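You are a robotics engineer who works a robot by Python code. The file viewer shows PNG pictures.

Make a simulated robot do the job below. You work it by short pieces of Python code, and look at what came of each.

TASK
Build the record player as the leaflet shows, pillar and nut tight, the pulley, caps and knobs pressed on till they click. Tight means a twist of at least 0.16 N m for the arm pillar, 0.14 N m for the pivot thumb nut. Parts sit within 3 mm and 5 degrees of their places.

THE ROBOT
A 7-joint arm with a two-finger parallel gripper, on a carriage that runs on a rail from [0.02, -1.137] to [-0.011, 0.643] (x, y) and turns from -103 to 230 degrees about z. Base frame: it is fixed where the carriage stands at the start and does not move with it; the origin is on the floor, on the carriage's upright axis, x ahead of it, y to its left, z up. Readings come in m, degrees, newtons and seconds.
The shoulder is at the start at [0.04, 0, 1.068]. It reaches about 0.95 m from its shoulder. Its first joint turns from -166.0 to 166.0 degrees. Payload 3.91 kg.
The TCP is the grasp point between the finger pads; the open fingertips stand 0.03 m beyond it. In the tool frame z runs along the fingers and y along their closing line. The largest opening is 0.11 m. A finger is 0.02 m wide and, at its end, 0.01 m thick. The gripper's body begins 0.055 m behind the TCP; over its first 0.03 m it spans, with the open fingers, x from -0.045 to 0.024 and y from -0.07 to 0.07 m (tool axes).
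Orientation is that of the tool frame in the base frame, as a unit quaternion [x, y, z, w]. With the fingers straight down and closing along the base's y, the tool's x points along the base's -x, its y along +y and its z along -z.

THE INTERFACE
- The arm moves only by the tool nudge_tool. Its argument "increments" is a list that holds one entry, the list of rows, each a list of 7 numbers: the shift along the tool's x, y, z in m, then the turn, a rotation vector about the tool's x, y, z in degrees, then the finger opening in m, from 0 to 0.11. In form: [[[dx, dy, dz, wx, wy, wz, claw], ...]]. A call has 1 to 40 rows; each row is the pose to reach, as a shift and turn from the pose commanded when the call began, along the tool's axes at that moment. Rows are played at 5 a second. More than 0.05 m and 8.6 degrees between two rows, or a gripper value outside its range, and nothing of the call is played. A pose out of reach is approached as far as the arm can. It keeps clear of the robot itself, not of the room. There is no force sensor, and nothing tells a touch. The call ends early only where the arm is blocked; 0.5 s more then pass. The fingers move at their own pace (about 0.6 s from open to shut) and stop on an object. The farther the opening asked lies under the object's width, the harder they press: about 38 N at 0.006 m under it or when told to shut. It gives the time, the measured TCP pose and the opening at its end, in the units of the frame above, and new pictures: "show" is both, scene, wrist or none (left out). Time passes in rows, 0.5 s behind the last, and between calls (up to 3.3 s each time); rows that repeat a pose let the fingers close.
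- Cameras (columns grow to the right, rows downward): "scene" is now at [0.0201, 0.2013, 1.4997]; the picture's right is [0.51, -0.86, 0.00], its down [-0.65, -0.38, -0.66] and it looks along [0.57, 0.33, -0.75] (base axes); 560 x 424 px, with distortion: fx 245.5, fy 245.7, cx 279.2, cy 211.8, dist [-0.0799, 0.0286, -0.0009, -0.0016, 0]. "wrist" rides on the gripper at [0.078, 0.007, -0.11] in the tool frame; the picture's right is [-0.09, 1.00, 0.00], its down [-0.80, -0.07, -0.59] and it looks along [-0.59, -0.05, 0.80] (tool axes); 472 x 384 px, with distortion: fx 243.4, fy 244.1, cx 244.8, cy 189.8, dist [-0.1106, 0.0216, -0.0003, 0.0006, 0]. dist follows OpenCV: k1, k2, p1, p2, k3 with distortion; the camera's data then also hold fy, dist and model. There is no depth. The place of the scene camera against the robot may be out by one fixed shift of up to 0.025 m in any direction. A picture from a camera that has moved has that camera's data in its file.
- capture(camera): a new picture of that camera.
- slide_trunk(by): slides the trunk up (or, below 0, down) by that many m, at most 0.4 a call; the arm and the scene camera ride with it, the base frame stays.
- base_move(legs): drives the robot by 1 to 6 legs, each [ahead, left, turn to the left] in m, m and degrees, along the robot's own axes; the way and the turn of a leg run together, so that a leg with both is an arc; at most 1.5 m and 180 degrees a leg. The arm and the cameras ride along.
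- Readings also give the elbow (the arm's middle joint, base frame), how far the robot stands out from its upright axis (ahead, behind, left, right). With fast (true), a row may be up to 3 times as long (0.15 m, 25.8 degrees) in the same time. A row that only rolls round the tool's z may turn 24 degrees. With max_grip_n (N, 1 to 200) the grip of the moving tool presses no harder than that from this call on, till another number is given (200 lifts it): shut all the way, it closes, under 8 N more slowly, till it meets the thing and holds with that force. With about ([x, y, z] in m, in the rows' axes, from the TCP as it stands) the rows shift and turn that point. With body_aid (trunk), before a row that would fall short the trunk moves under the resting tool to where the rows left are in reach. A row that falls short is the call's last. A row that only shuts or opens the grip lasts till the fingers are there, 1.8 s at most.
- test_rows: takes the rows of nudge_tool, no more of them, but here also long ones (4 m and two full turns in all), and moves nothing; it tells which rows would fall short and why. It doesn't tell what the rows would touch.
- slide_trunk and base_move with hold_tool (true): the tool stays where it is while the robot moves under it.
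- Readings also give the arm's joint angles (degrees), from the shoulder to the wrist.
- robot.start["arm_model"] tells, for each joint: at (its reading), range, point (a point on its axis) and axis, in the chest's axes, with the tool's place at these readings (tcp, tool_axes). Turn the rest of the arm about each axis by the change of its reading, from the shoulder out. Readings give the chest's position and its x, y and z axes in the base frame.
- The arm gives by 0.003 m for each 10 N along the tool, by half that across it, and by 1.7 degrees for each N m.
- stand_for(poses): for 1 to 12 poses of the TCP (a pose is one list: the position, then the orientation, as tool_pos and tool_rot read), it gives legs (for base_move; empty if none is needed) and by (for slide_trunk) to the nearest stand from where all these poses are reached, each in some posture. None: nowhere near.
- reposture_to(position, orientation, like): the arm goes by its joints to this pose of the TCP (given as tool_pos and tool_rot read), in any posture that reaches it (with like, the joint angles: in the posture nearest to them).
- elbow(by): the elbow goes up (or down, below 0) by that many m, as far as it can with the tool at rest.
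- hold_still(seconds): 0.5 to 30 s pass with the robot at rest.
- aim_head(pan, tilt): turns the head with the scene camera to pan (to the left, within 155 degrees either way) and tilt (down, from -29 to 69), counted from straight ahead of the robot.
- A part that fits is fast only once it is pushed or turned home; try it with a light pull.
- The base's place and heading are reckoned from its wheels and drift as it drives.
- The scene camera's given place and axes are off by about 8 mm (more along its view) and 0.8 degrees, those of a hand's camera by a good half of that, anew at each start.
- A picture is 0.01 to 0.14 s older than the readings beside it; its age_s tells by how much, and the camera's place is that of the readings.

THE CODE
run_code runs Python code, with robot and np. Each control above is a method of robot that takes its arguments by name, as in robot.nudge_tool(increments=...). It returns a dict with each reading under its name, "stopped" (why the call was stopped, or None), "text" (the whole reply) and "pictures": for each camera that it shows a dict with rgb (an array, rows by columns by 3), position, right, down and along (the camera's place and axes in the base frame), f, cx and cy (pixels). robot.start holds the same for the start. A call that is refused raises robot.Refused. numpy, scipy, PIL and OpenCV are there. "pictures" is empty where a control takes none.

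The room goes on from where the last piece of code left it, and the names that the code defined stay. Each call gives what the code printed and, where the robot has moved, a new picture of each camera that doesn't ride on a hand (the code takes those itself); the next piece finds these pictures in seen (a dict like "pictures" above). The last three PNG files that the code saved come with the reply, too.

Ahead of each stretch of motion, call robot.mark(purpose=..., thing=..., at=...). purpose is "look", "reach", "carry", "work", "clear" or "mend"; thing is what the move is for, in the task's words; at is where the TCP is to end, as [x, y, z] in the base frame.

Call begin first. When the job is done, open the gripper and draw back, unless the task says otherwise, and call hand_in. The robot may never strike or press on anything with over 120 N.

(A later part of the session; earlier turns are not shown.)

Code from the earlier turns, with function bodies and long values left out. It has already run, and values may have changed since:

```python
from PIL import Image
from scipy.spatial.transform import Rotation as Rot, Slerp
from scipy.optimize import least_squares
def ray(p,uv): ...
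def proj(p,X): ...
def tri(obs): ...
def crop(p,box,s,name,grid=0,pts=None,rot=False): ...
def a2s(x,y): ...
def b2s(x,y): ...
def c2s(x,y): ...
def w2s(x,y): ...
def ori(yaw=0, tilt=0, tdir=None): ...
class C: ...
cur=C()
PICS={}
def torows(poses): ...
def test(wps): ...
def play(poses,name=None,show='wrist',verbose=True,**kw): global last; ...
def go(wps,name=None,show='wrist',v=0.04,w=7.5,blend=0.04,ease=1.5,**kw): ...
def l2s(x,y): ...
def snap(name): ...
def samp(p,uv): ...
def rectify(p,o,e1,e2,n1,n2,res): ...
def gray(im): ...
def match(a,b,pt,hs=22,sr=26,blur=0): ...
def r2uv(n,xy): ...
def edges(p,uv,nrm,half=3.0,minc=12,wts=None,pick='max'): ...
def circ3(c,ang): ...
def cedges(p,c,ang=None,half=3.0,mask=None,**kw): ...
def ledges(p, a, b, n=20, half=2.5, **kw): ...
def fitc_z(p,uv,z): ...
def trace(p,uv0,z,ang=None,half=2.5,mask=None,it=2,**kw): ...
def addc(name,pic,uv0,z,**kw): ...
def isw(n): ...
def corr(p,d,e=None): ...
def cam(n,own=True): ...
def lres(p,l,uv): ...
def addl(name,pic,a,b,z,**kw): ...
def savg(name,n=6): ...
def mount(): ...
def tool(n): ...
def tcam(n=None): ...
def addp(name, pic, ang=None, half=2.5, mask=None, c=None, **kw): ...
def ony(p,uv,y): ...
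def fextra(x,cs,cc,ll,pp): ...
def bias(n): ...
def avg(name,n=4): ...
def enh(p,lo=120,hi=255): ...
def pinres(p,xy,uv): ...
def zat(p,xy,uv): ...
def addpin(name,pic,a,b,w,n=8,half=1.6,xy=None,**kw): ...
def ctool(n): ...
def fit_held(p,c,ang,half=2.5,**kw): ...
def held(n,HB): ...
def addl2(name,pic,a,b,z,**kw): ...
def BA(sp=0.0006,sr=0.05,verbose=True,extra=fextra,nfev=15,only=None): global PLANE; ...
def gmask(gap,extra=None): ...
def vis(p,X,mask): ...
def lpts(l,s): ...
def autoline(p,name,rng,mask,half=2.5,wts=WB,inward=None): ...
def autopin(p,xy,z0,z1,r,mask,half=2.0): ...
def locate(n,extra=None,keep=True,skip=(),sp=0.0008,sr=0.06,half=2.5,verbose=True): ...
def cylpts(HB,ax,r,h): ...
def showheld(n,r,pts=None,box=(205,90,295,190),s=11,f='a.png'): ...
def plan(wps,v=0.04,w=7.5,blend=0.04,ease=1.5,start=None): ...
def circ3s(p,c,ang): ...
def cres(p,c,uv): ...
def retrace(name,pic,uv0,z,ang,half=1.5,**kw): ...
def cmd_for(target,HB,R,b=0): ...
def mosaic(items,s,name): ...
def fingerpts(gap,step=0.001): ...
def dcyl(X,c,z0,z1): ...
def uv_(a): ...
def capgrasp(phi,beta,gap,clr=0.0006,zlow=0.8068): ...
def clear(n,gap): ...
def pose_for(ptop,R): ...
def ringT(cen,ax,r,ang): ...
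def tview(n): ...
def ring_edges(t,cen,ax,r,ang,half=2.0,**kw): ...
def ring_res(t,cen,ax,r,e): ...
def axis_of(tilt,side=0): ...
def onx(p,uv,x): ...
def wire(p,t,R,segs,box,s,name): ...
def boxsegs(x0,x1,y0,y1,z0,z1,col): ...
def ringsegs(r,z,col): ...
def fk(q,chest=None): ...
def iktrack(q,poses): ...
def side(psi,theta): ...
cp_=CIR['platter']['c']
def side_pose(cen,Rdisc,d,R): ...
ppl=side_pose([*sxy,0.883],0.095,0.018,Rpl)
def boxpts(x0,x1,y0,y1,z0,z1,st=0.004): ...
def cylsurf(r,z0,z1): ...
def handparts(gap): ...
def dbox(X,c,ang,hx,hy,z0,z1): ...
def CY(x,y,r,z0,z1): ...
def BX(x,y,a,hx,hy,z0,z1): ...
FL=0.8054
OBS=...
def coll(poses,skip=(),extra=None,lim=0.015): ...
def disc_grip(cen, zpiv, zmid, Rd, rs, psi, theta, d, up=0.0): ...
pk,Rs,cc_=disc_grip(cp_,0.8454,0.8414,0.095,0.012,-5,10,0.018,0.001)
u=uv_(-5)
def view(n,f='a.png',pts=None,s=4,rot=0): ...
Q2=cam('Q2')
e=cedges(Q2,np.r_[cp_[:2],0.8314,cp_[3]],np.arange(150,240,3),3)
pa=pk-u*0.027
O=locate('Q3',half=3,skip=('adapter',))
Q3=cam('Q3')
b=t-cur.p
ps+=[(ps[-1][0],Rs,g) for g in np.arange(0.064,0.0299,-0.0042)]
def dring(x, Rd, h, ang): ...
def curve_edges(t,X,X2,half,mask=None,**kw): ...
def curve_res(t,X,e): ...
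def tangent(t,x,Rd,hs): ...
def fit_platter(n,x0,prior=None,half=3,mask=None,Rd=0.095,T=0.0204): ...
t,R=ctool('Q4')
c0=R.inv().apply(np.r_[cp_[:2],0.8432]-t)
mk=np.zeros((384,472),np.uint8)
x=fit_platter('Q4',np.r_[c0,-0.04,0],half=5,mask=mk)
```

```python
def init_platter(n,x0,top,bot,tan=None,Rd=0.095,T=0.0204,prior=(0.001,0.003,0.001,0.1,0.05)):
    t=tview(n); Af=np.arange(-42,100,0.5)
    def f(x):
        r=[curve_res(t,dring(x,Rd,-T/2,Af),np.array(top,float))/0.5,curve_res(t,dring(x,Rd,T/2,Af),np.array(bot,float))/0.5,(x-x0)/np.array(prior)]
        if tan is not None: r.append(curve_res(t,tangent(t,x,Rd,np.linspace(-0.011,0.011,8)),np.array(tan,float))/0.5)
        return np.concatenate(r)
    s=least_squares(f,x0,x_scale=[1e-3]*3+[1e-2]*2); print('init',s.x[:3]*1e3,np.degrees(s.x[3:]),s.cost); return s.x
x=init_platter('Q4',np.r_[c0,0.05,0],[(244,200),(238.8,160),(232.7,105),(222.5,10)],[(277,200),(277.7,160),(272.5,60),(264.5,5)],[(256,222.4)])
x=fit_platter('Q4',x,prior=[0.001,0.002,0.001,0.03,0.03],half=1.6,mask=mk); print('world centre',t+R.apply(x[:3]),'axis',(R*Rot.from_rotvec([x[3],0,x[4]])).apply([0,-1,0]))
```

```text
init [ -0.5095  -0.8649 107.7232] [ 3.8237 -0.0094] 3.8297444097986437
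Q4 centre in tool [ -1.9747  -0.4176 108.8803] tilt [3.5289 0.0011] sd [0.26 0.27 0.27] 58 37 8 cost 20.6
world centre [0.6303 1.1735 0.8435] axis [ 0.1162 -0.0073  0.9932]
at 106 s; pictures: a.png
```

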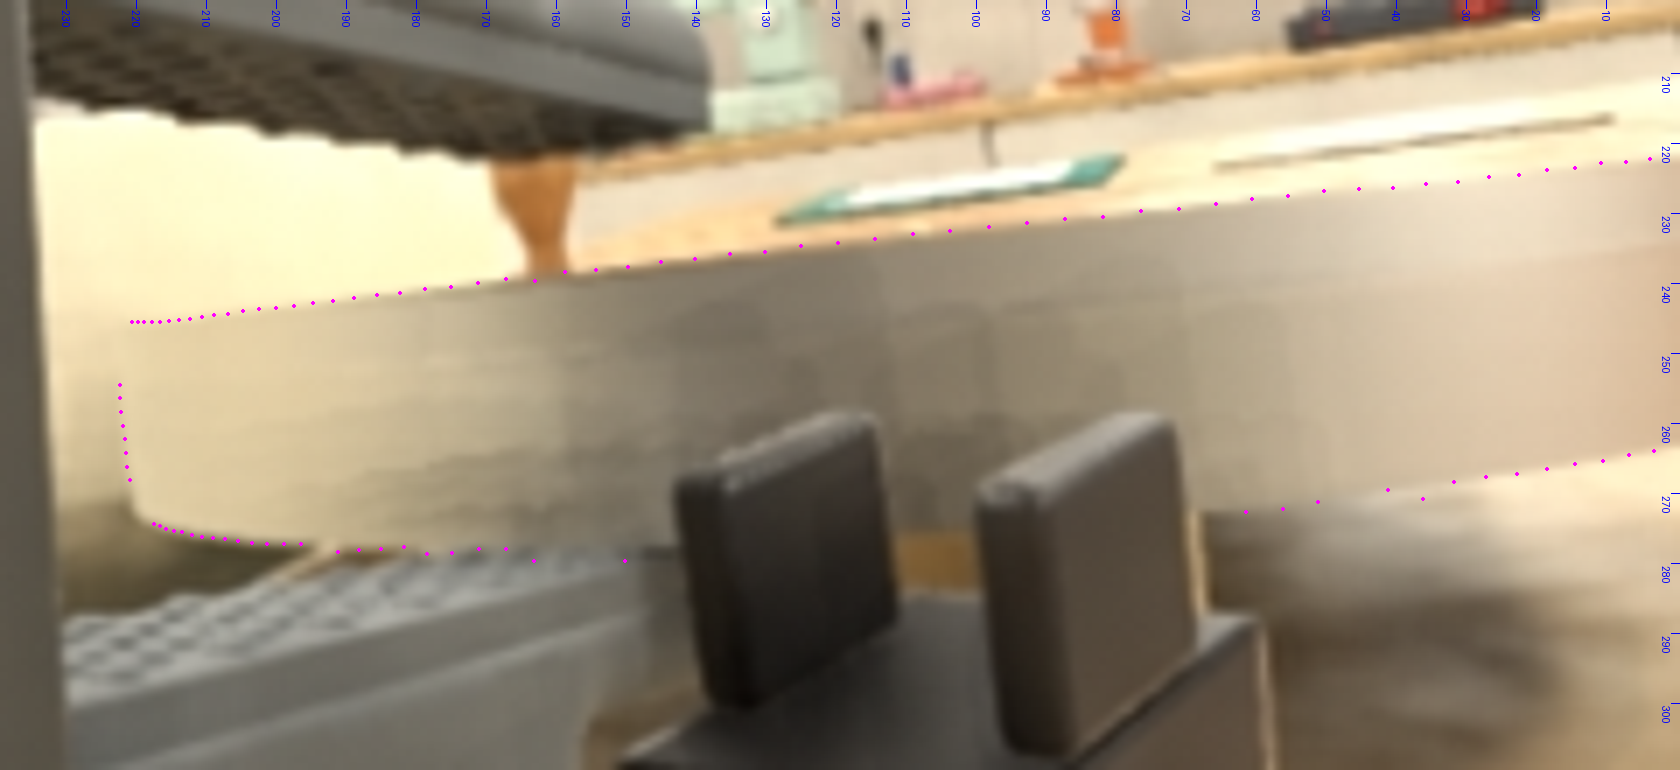

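```python
p1=cur.p+[0,0,0.0016]
play([(cur.p+[0,0,0.0008],Rs,0.026),(p1,Rs,0.0225),(p1,Rs,0.0),(p1,Rs,0.0)],'Q5'); avg('Q5')
t,R=ctool('Q5')
tv=tview('Q5'); crop(tv,(200,0,310,240),7,'b.png',grid=10,pts=np.vstack([proj(tv,dring(np.r_[-0.0005,0,0.107,0,0],0.095,h,np.arange(-34,75,3.))) for h in(-0.01,0.01)])); Image.open('b.png').rotate(-90,expand=True).save('b.png')
```

```text
Q5 t 107.2 pos [0.5227 1.1809 0.8644] err mm [-1.4  1.  -1.9] rot err [ 0.32 -0.08  0.2 ] gap 0.0199 J [-88.2, 84.5, -50.7, 65.9, -50.2, 39.8, 39.9] chest z 1.0679
at 107 s; pictures: scene, b.png
```

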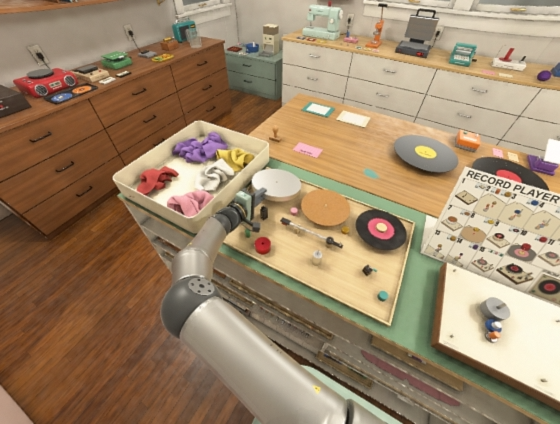

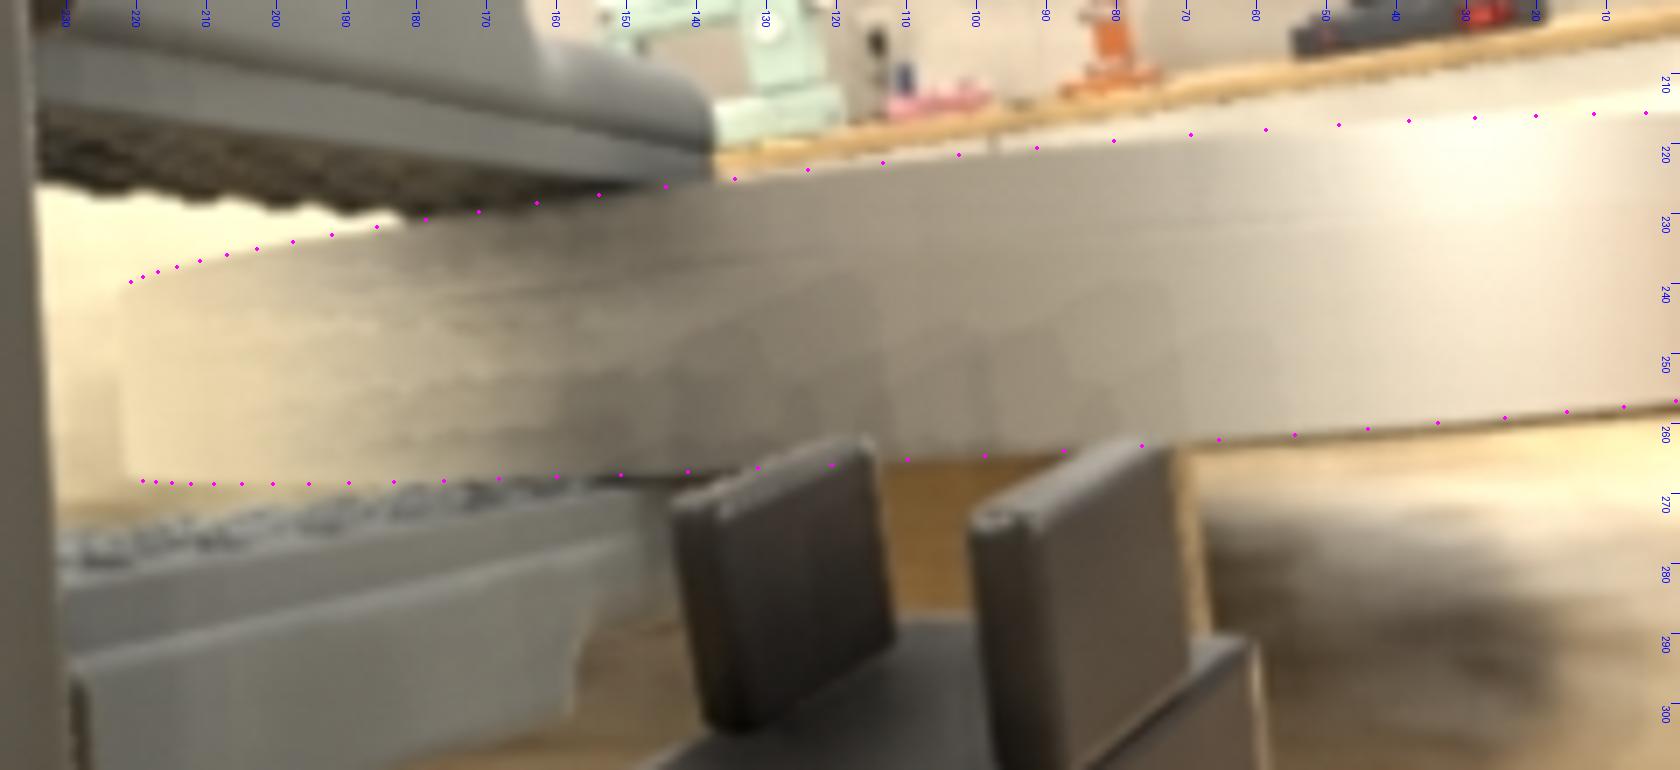

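```python
XP=np.array([0,0,0.107]); cen=cur.p+Rs.apply(XP)
def cpose(c,R,X=None): return np.array(c)-R.apply(XP if X is None else X)
R1=side(-5,7); R2=side(-5,4)
robot.mark(purpose='carry',thing='platter',at=list(ppl))
go([(cpose(cen+[0,0,0.016],R1),R1,None,0.005),(cpose(cen+[0,0,0.075],R2),R2,None,0.018)],'Q6',blend=0.002); avg('Q6')
mk=np.zeros((384,472),np.uint8); mk[225:]=1; mk[136:183,:232]=1; mk[132:185,262:]=1
x=fit_platter('Q6',np.array([0,0,0.107,0,0.]),prior=[0.002,0.003,0.002,0.03,0.03],half=3,mask=mk,T=0.02)
view('Q6','b.png',rot=-90,s=3)
```

```text
Q6 t 109.0 pos [0.5227 1.1817 0.9298] err mm [-0.   1.7 -0.4] rot err [ 0.01  0.3  -0.1 ] gap 0.0185 J [-90.7, 81.4, -54.8, 68.8, -52.3, 41.4, 39.7] chest z 1.0679
Q6 centre in tool [ -0.3544  -0.2065 106.4716] tilt [-0.8008  1.6061] sd [0.73 0.7  0.72] 19 12 5 cost 25.9
at 109 s; pictures: scene, a.png, b.png
```

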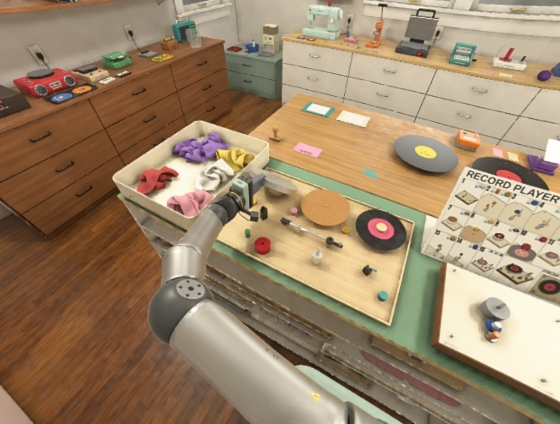

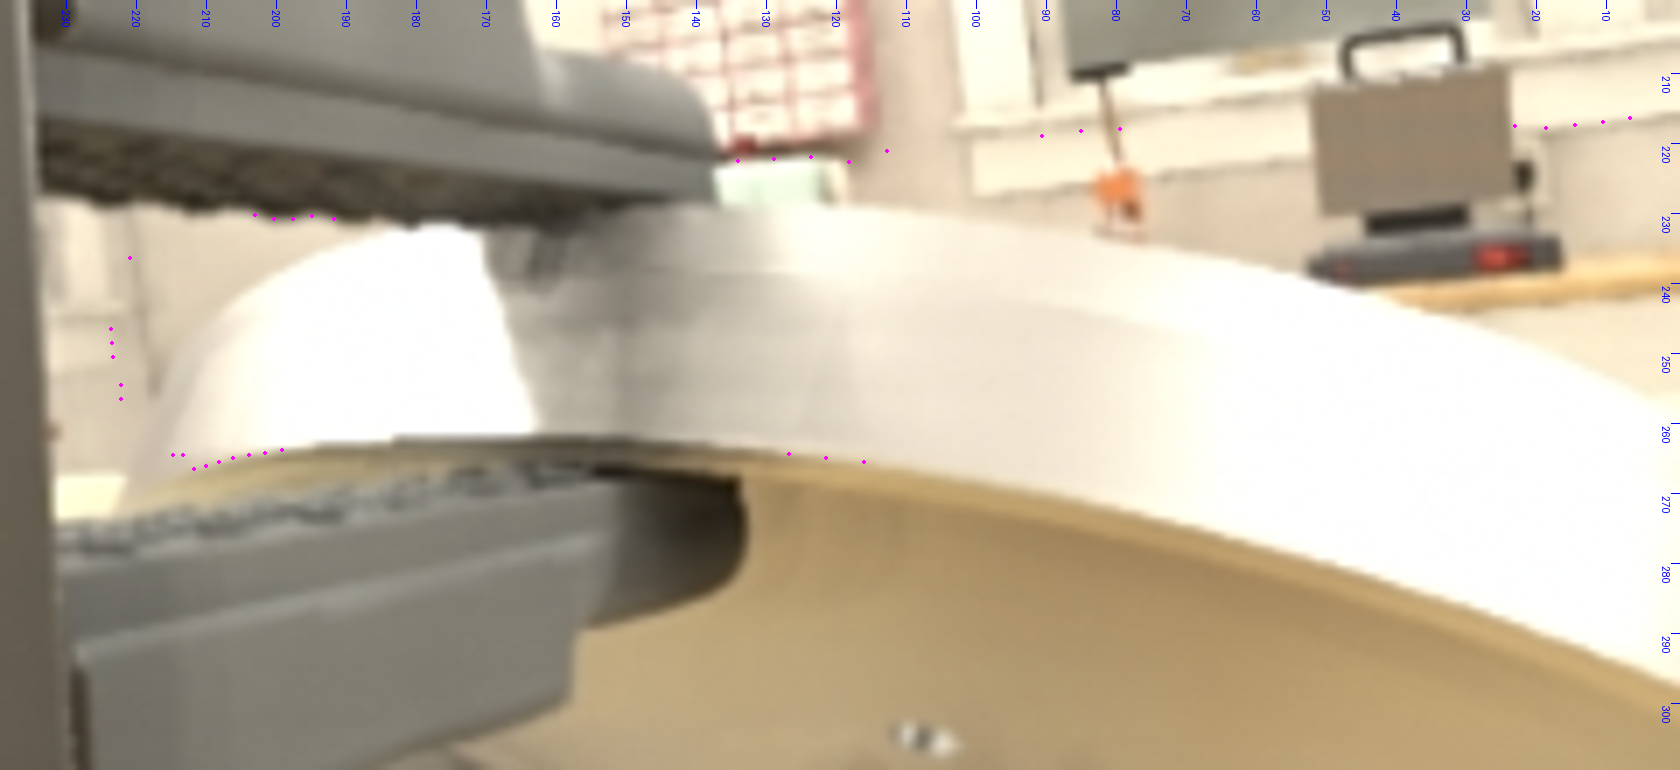

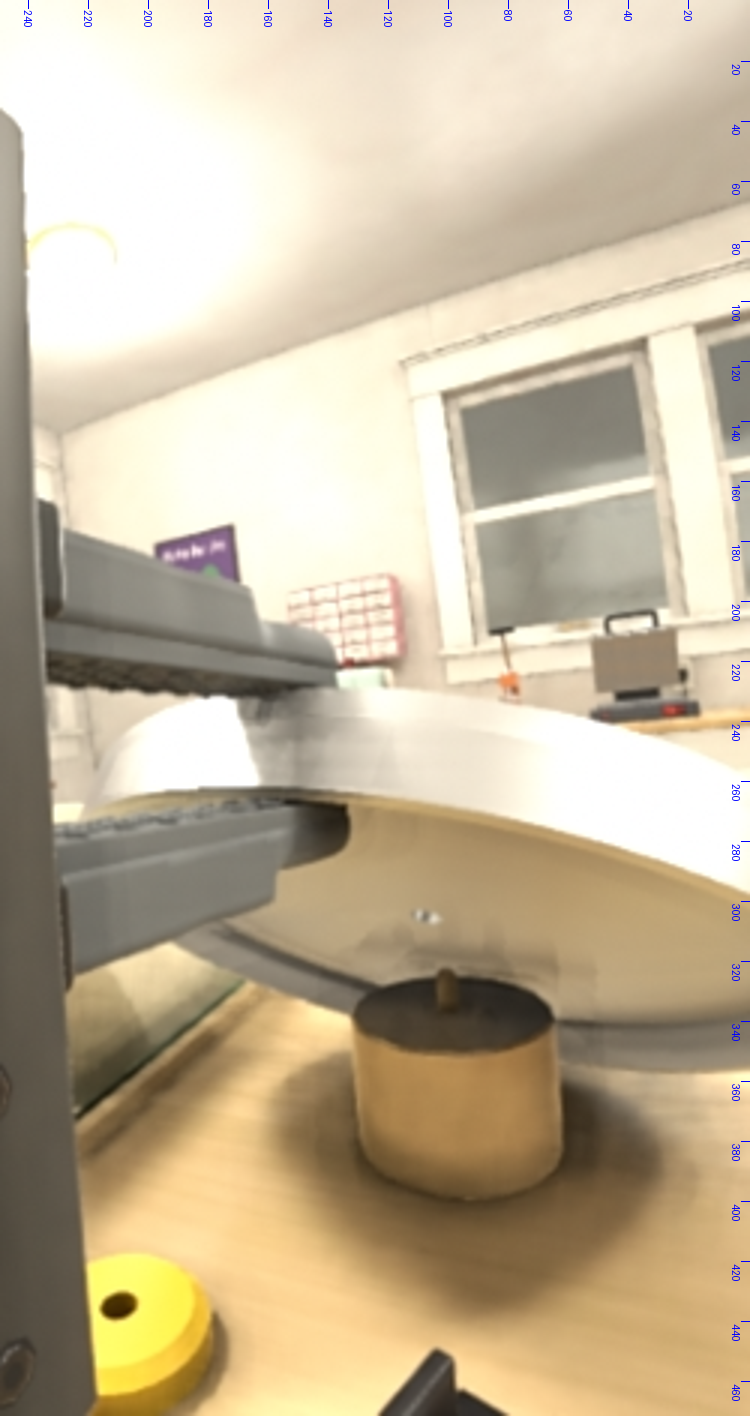

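```python
print(last['text'])
avg('Q6'); tv=tview('Q6')
def fit_droop(n,x0,top,bot,hole=None,farbot=None,Rd=0.095,T=0.02,Tp=0.006):
    t=tview(n); Af=np.arange(-60,110,0.5); Ab=np.arange(100,300,0.5)
    def f(x):
        r=[curve_res(t,dring(x,Rd,-T/2,Af),np.array(top,float))/0.5,curve_res(t,dring(x,Rd,T/2,Af),np.array(bot,float))/0.5]
        if hole is not None: r.append((proj(t,dring(x,0,-T/2+Tp,np.array([0.])))-hole)/0.4)
        if farbot is not None: r.append(curve_res(t,dring(x,Rd,T/2,Ab),np.array(farbot,float))/0.7)
        return np.concatenate(r)
    s=least_squares(f,x0,x_scale=[1e-3]*3+[1e-2]*2,loss='soft_l1'); print('fit',s.x[:3]*1e3,np.degrees(s.x[3:]),s.cost); return s.x
x=fit_droop('Q6',np.array([0,0.045,0.095,-0.5,0]),[(232,178),(229,130),(230.5,100),(239,55),(256.5,3)],[(265,205),(262,170),(265,120),(276,70),(296.5,3)],np.array([304.8,107]),[(356.5,30),(333,135)])
t,R=ctool('Q6'); Qd=R*Rot.from_rotvec([x[3],0,x[4]]); cw=t+R.apply(x[:3]); print('world centre',cw,'axis',Qd.apply([0,-1,0]),'tilt',np.degrees(np.arccos(Qd.apply([0,-1,0])[2])))
Q6=cam('Q6'); e=np.array([(336,131),(350,100),(339,65.5),(326,90)],float)
for z in (0.8434,0.8454,0.8474): print(z,fitc_z(Q6,e,z))
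print('foot',fitc_z(Q6,[(381,129),(399.5,93),(383,62.5),(394,115)],FL),'pin top',zat(Q6,cp_[:2],(322.5,101)))
Xw=t+R.apply(dring(x,0.095,0.01,np.arange(0,360,5.))); print('lowest',Xw[Xw[:,2].argmin()])
pl_=t+R.apply(dring(x,0,-0.004,np.array([0.])))[0]; nrm=Qd.apply([0,1,0]); S=circ3([cp_[0],cp_[1],0.8454,0.03],np.arange(0,360,5.)); print('stand gap to plate',((S-pl_)@nrm).min(),'hole',pl_)
crop(tv,(200,0,420,240),6,'a.png',grid=10,pts=np.vstack([proj(tv,dring(x,0.095,h,np.arange(0,360,3.))) for h in(-0.01,0.01)])); Image.open('a.png').rotate(-90,expand=True).save('a.png')
savg('S3'); crop(PICS['S3'],(200,150,330,250),11,'b.png',grid=10)
```

```text
t: 109.0
tool_pos: [0.5227, 1.1817, 0.9298]
tool_rot: [-0.495, 0.541, -0.502, 0.459]
finger_gap: 0.0185
joint angles: [-90.7, 81.4, -54.8, 68.8, -52.3, 41.4, 39.7]
elbow: [0.0554, 1.0087, 1.1028]
joints allow a turn about the tool's z of: [190.0, -220.0]
trunk travel left (down, up): [-0.513, 0.077]
robot x, y, heading: [-0.0096, 0.6274, -0.4]
stands out: [0.563, 0.209, 0.634, 1.977]
chest position: [-0.0096, 0.6271, 1.0679]
chest axes: [[1.0, -0.0057, -0.0003], [0.0057, 1.0, -0.0001], [0.0003, 0.0001, 1.0]]
head pan, tilt: [30.4, 48.8]
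fit [ 0.7932 49.1035 92.9129] [-32.2547   3.6684] 6.6235491951879855
world centre [0.6114 1.1741 0.8713] axis [ 0.5882 -0.111   0.8011] tilt 36.769090841855665
0.8434 [0.6259 1.1727 0.8434 0.0261]
0.8454 [0.6212 1.1717 0.8454 0.0255]
0.8474 [0.6166 1.1706 0.8474 0.0249]
foot [0.6247 1.1727 0.8054 0.0273] pin top 0.8548187357476145
lowest [0.6804 1.1619 0.8064]
stand gap to plate -0.003634404376469262 hole [0.6137 1.1736 0.8745]
at 109 s; pictures: a.png, b.png
```

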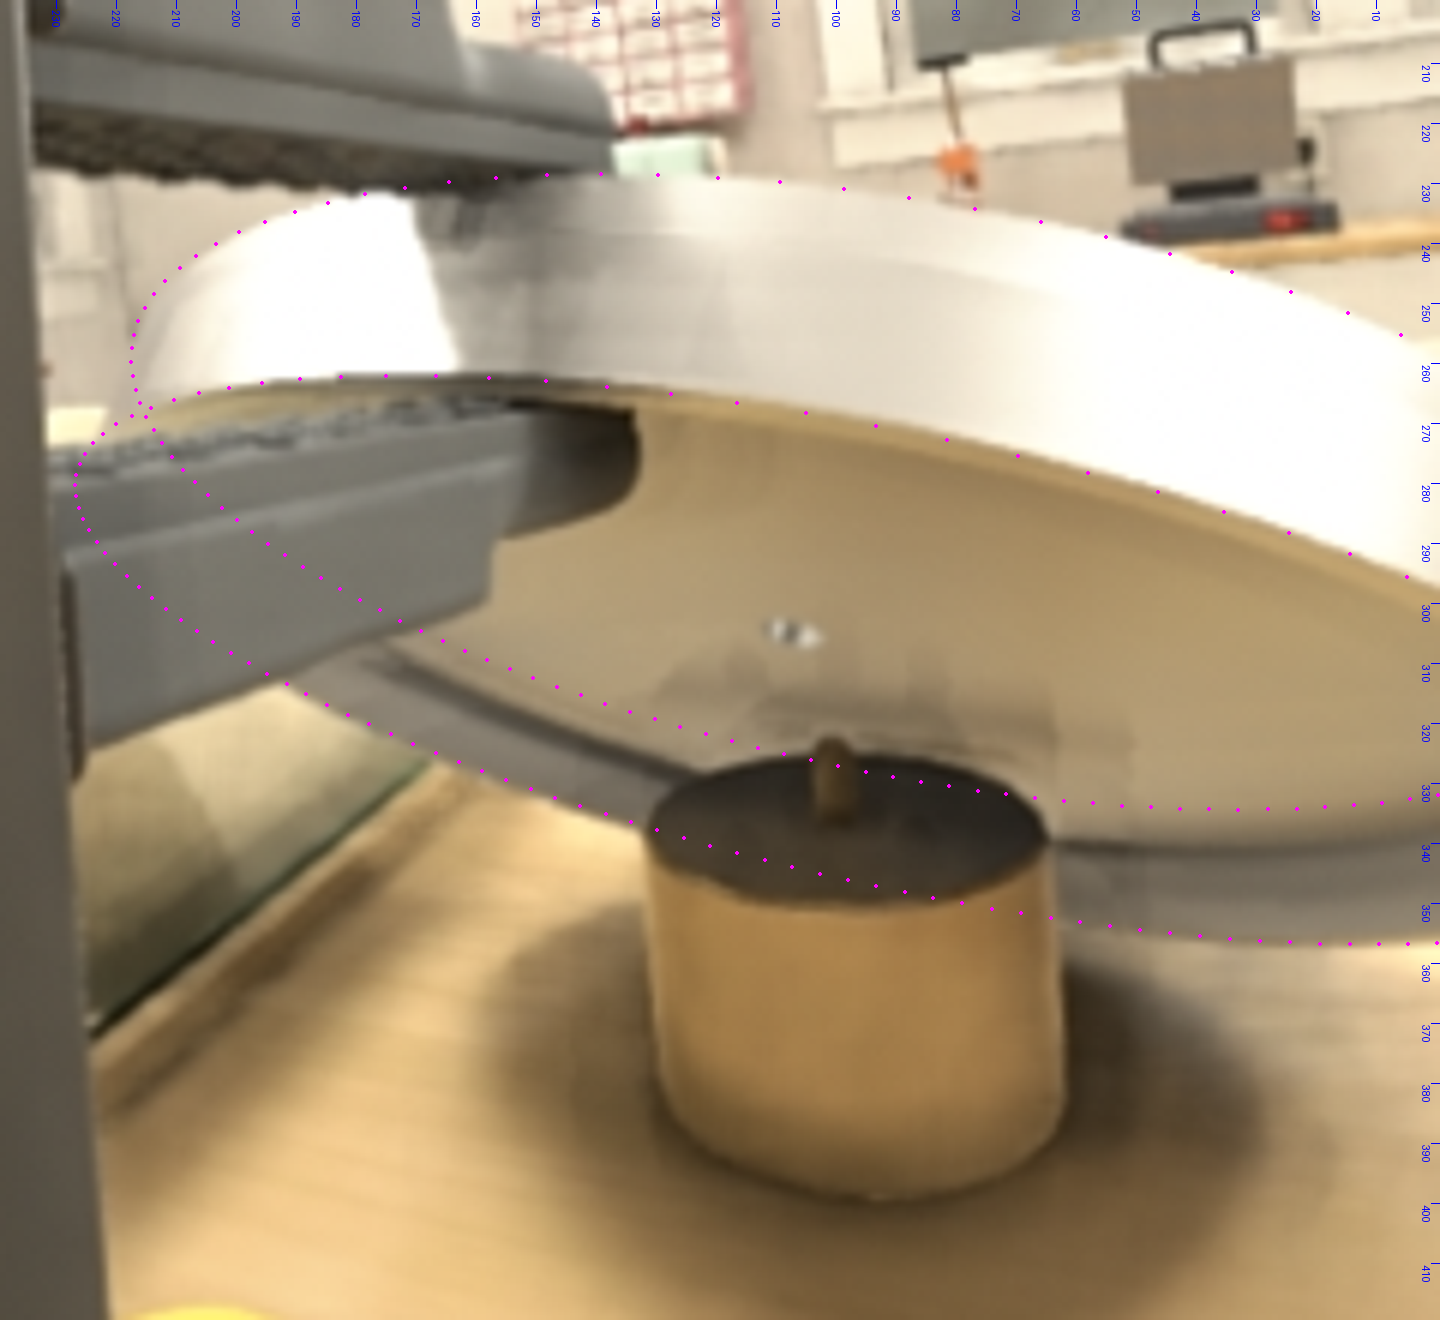

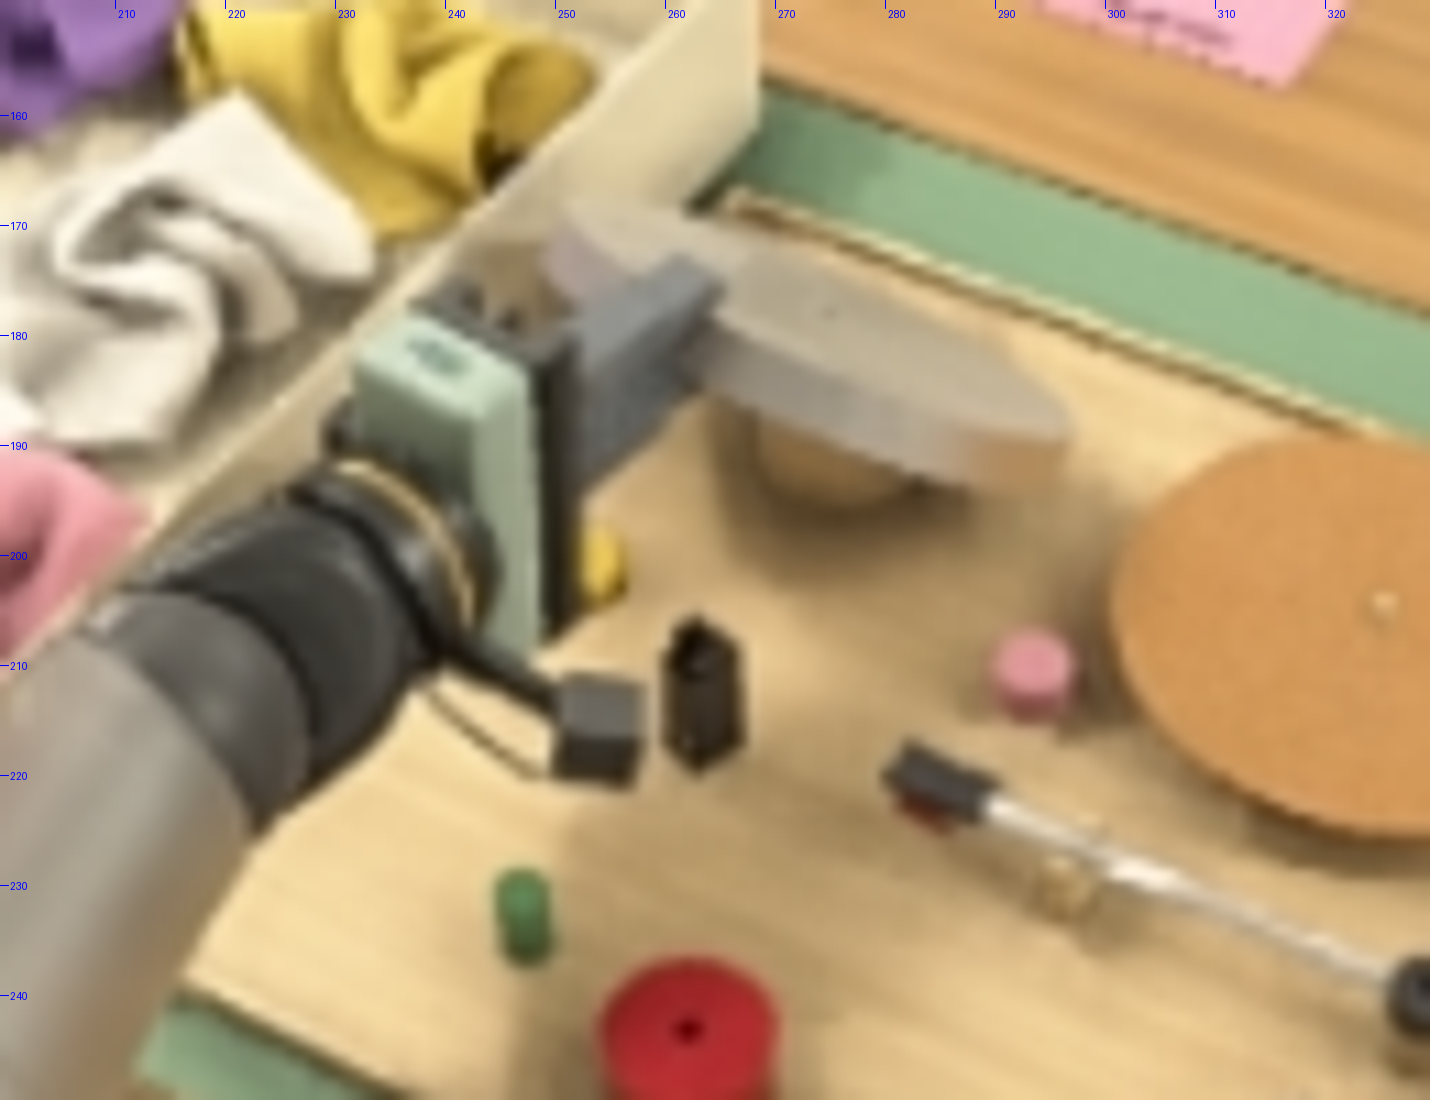

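```python
TP=0.007
def fit_cup(n,x0,hole=None,mask=None,far=None,half=2.0,Rd=0.095,T=0.02,show=True,prior=(0.004,0.004,0.004,0.1,0.1),box=(200,0,420,240),near=(-30,70)):
    t=tview(n); x=np.array(x0,float); A=np.arange(near[0],near[1],1.5); Af=np.arange(-60,110,0.5); Ab=np.arange(100,310,0.5)
    for it in range(3):
        hf=half if it==0 else 1.5
        et=curve_edges(t,dring(x,Rd,-T/2,A),dring(x,Rd,-T/2,A+.2),hf,mask,minc=7); eb=curve_edges(t,dring(x,Rd,T/2,A),dring(x,Rd,T/2,A+.2),hf,mask,minc=10)
        ef=curve_edges(t,dring(x,Rd,T/2,far),dring(x,Rd,T/2,far+.2),hf,mask,minc=10) if far is not None else np.zeros((0,2))
        def f(x):
            r=[curve_res(t,dring(x,Rd,-T/2,Af),et)/0.4,curve_res(t,dring(x,Rd,T/2,Af),eb)/0.4,(x-x0)/np.array(prior)]
            if len(ef): r.append(curve_res(t,dring(x,Rd,T/2,Ab),ef)/0.4)
            if hole is not None: r.append((proj(t,dring(x,0,-T/2+TP,np.array([0.])))-hole)/np.array([0.5,0.25]))
            return np.concatenate(r)
        s=least_squares(f,x,x_scale=[1e-3]*3+[1e-2]*2,loss='cauchy'); x=s.x
    sd=np.sqrt(np.diag(np.linalg.inv(s.jac.T@s.jac))); tt,R=ctool(n); Qd=R*Rot.from_rotvec([x[3],0,x[4]]); ax=Qd.apply([0,-1,0]); hw=tt+R.apply(dring(x,0,-T/2+TP,np.array([0.])))[0]
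    print(n,'in tool',x[:3]*1e3,np.degrees(x[3:]),'sd',np.round(sd[:3]*1e3,2),len(et),len(eb),len(ef),'cost',round(s.cost,1),'| hole',hw,'axis',ax,'tilt',round(np.degrees(np.arccos(ax[2])),1),'lowest',round((tt+R.apply(dring(x,Rd,T/2,np.arange(0,360,3.))))[:,2].min(),4))
    if show: crop(t,box,6,'a.png',grid=10,pts=np.vstack([et,eb,ef,proj(t,dring(x,0,-T/2+TP,np.array([0.])))])); Image.open('a.png').rotate(-90,expand=True).save('a.png')
    return x,hw,ax
mk=np.zeros((384,472),np.uint8); mk[225:]=1; mk[136:190,:234]=1; mk[130:185,264:315]=1; mk[60:133,322:400]=1
x6,hw,ax=fit_cup('Q6',x,np.array([304.8,106.8]),mk,np.arange(120,290,2.))
Q6=cam('Q6')
c,e=trace(Q6,[(336,131),(350,100),(339,65.5),(326,90)],0.843,ang=np.arange(0,360,8),half=1.5)
for z in (0.842,0.843,0.844,0.845): print(z,fitc_z(Q6,e,z))
crop(Q6,(310,85,345,115),25,'b.png',grid=5); Image.open('b.png').rotate(-90,expand=True).save('b.png')
d=ray(Q6,(328,100.5))[0]; s=(cp_[0]-Q6['position'][0])/d[0]; print('pin at x of platter centre',Q6['position']+s*d)
```

```text
Q6 in tool [ 0.4951 49.6614 93.7478] [-32.7772   3.4499] sd [0.18 0.06 0.23] 37 48 41 cost 19.0 | hole [0.614 1.174 0.873] axis [ 0.5959 -0.1079  0.7958] tilt 37.3 lowest 0.8052
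0.842 [0.6288 1.1735 0.842  0.0276]
0.843 [0.6264 1.173  0.843  0.0273]
0.844 [0.6241 1.1725 0.844  0.027 ]
0.845 [0.6218 1.1719 0.845  0.0267]
pin at x of platter centre [0.6285 1.1736 0.8497]
at 109 s; pictures: a.png, b.png
```

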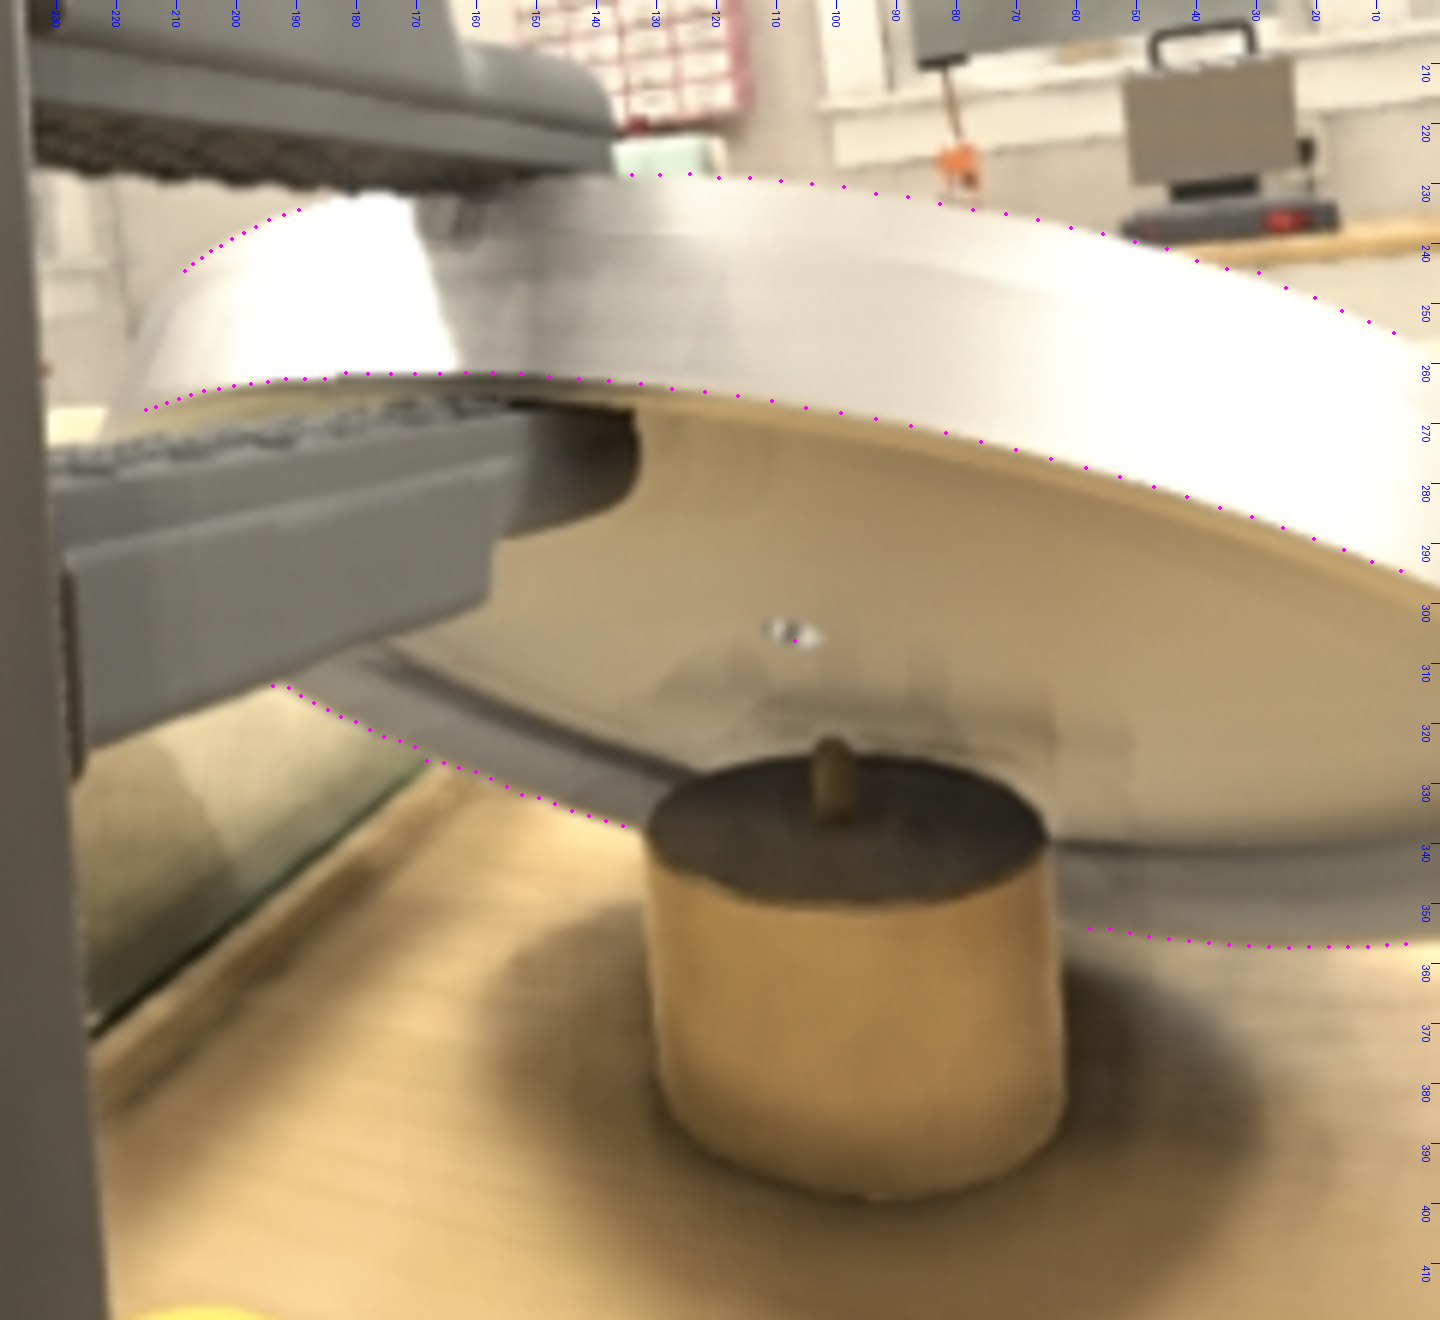

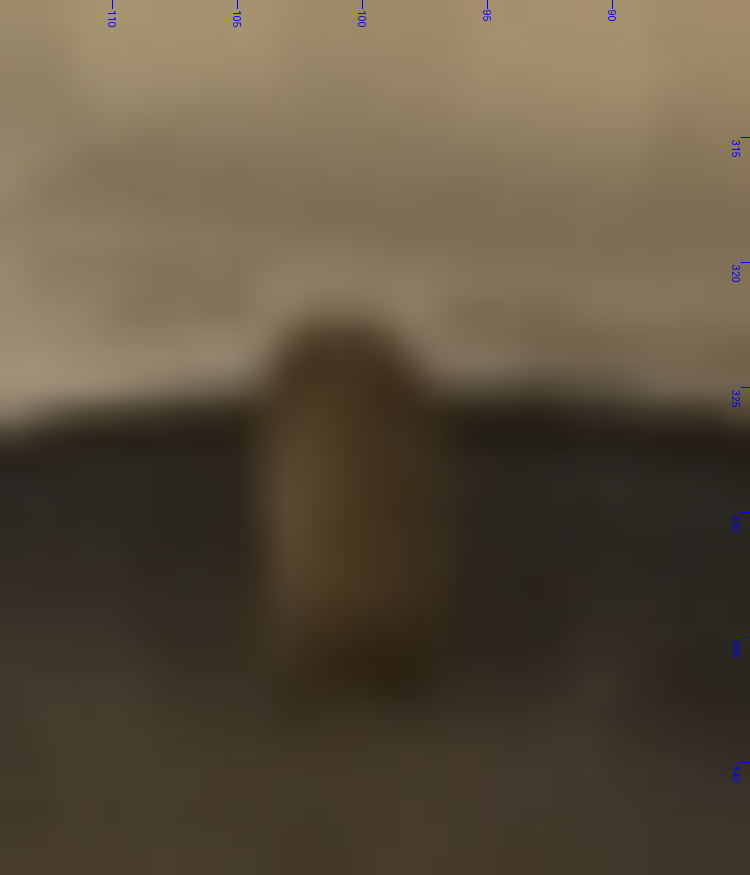

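```python
import inspect
print(cur.p, cur.g)
print(list(OBS.keys())); print(TP, x6)
view('Q6','a.png',s=3,rot=-90)
q=savg('sQ6'); crop(q,(0,0,560,424),2,'b.png',grid=20)
```

```text
[0.5227 1.18   0.9302] 0.0
['floor', 'table', 'rimF', 'rimB', 'rimR', 'rimL', 'basket', 'rest', 'adapter', 'green', 'red', 'tube', 'head', 'fork', 'pivot', 'tail', 'tstud', 'pillar', 'pstud', 'pink', 'nut', 'purple', 'teal', 'cue', 'lever', 'platter', 'mat', 'rec', 'plinth', 'spindle', 'hub', 'idler', 'motor', 'pulley', 'spd', 'vol', 'lamp', 'leaflet']
0.007 [ 0.0005  0.0497  0.0937 -0.5721  0.0602]
at 109 s; pictures: a.png, b.png
```

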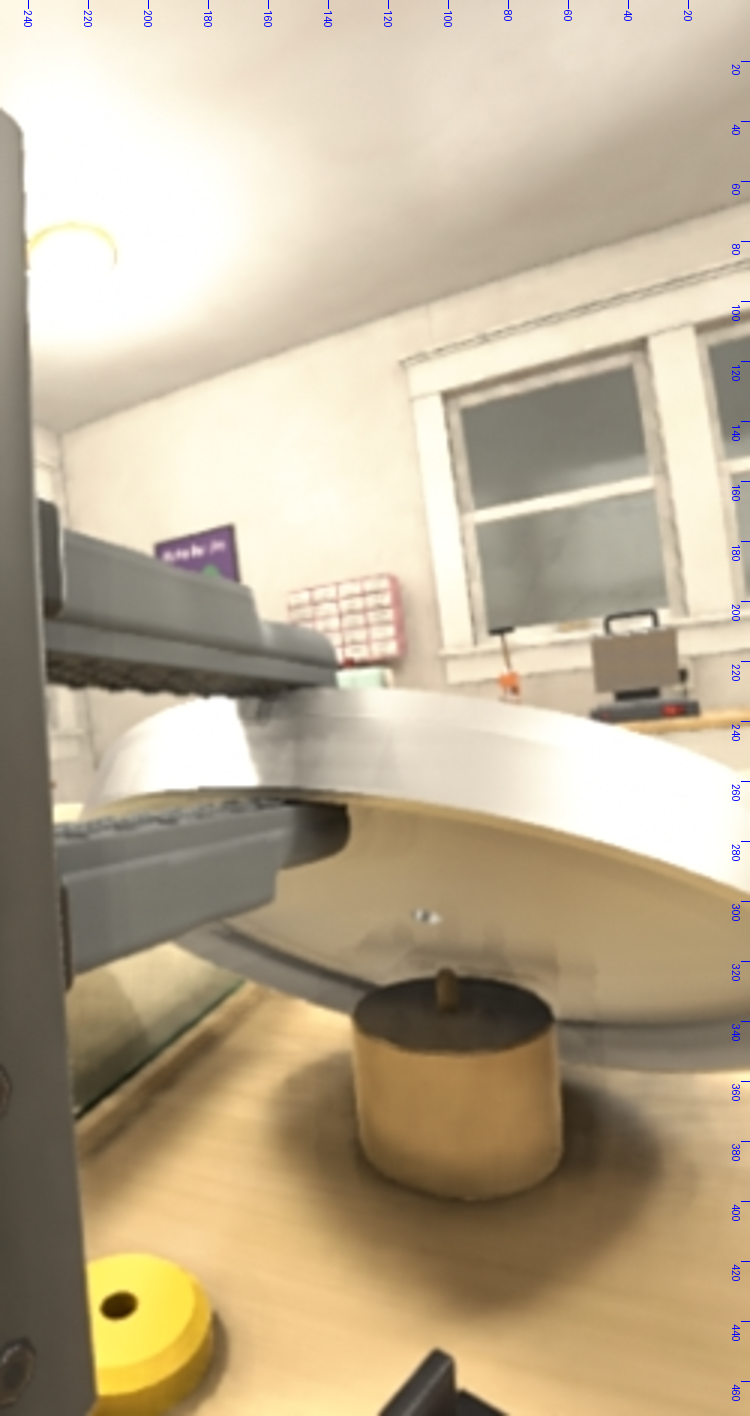

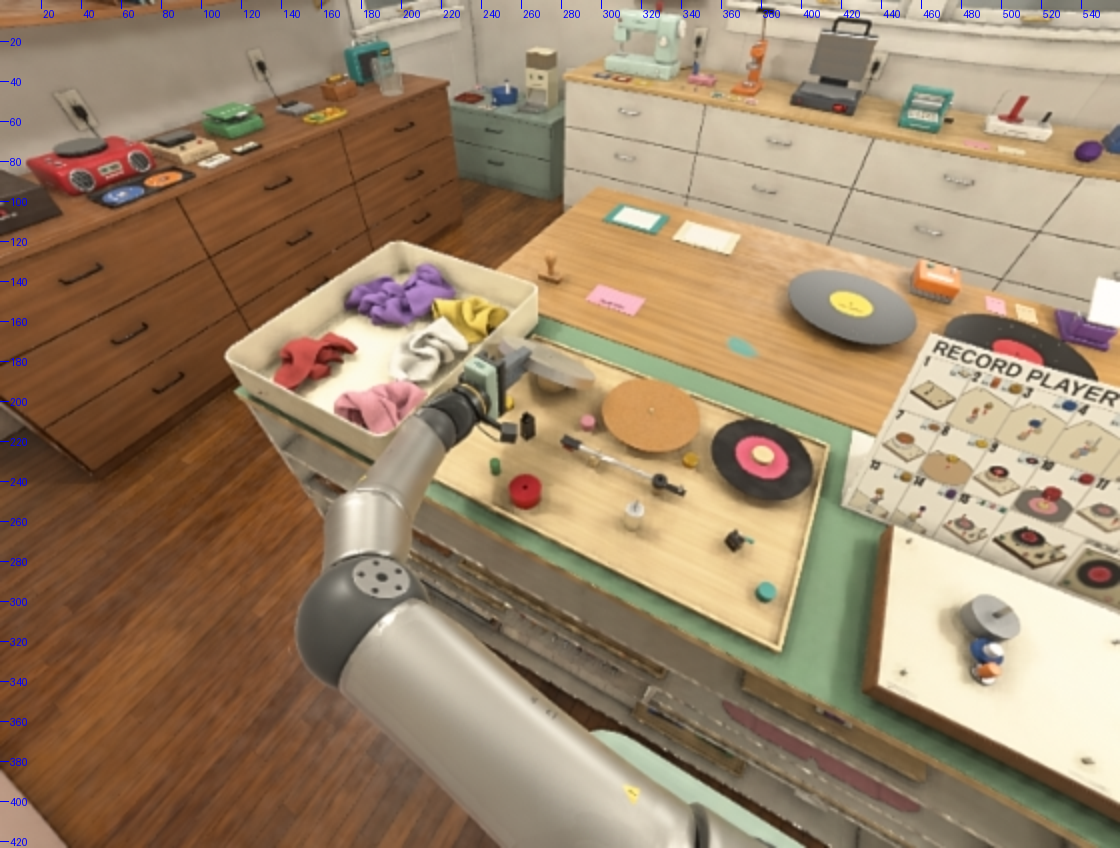

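```python
tt,R=ctool('Q6'); print(tt,cur.p)
HG=dring(x6,0.093,0.0,np.array([0.]))[0]; print('hinge in tool',HG*1e3,'world',tt+R.apply(HG))
PINP=np.array([0.6285,1.1735]); ZS=0.8425
u=uv_(-5); print(u)
def hinge_at(th,s):
    th=np.radians(th); e=np.cos(th)*u-np.sin(th)*np.array([0,0,1.]); a=np.sin(th)*u+np.cos(th)*np.array([0,0,1.])
    E=np.r_[PINP,ZS]+0.0275*u; H=E-s*e; return H-0.093*e-0.003*a, H, (H+0.095*e-0.013*a)
for th,s in [(37.3,0.0528),(31,0.051),(25.5,0.040),(23.5,0.030),(12,0.028),(0,0.0275)]:
    h,H,F=hinge_at(th,s); print(th,s,h,H,F, h-cur.R.apply(HG))
```

```text
[0.5229 1.1827 0.9273] [0.5227 1.18   0.9302]
hinge in tool [ 2.0531 -0.6552 15.5505] world [0.5382 1.1793 0.9268]
[ 0.9962 -0.0872  0.    ]
37.3 0.0528 [0.5385 1.1814 0.9285] [0.6141 1.1748 0.8745] [0.6815 1.1689 0.8066] [0.5232 1.1848 0.9289]
31 0.051 [0.5314 1.182  0.9141] [0.6123 1.1749 0.8688] [0.6868 1.1684 0.8087] [0.5161 1.1854 0.9145]
25.5 0.04 [0.535  1.1817 0.8971] [0.6199 1.1742 0.8597] [0.6998 1.1673 0.8071] [0.5197 1.1851 0.8975]
23.5 0.03 [0.5423 1.181  0.8888] [0.6285 1.1735 0.8545] [0.7101 1.1664 0.8047] [0.527  1.1844 0.8892]
12 0.028 [0.5374 1.1815 0.8647] [0.6286 1.1735 0.8483] [0.7185 1.1656 0.8159] [0.522  1.1849 0.8652]
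0 0.0275 [0.5359 1.1816 0.8395] [0.6285 1.1735 0.8425] [0.7231 1.1652 0.8295] [0.5205 1.185  0.8399]
at 109 s; pictures: none, as the robot has not moved
```

```python
p0=cur.p.copy(); R0=cur.R
robot.mark(purpose='mend',thing='platter',at=list(p0+[-0.0035,0,-0.031]))
go([(p0+[-0.006,0,-0.015],R0,0.0),(p0+[-0.0035,0,-0.031],R0,0.0)],'Q7',v=0.007,blend=0.006,max_grip_n=22)
avg('Q7'); view('Q7','a.png',s=3,rot=-90)
crop(PICS['Q7'],(200,0,420,240),6,'b.png',grid=10); Image.open('b.png').rotate(-90,expand=True).save('b.png')
print(ctool('Q7')[0])
```

```text
Q7 t 111.0 pos [0.5192 1.1804 0.899 ] err mm [-0.   0.4 -0.2] rot err [-0.02 -0.39 -0.1 ] gap 0.0197 J [-90.6, 85.0, -54.6, 67.3, -52.0, 42.4, 42.3] chest z 1.068
[0.5184 1.1798 0.8977]
at 111 s; pictures: scene, a.png, b.png
```

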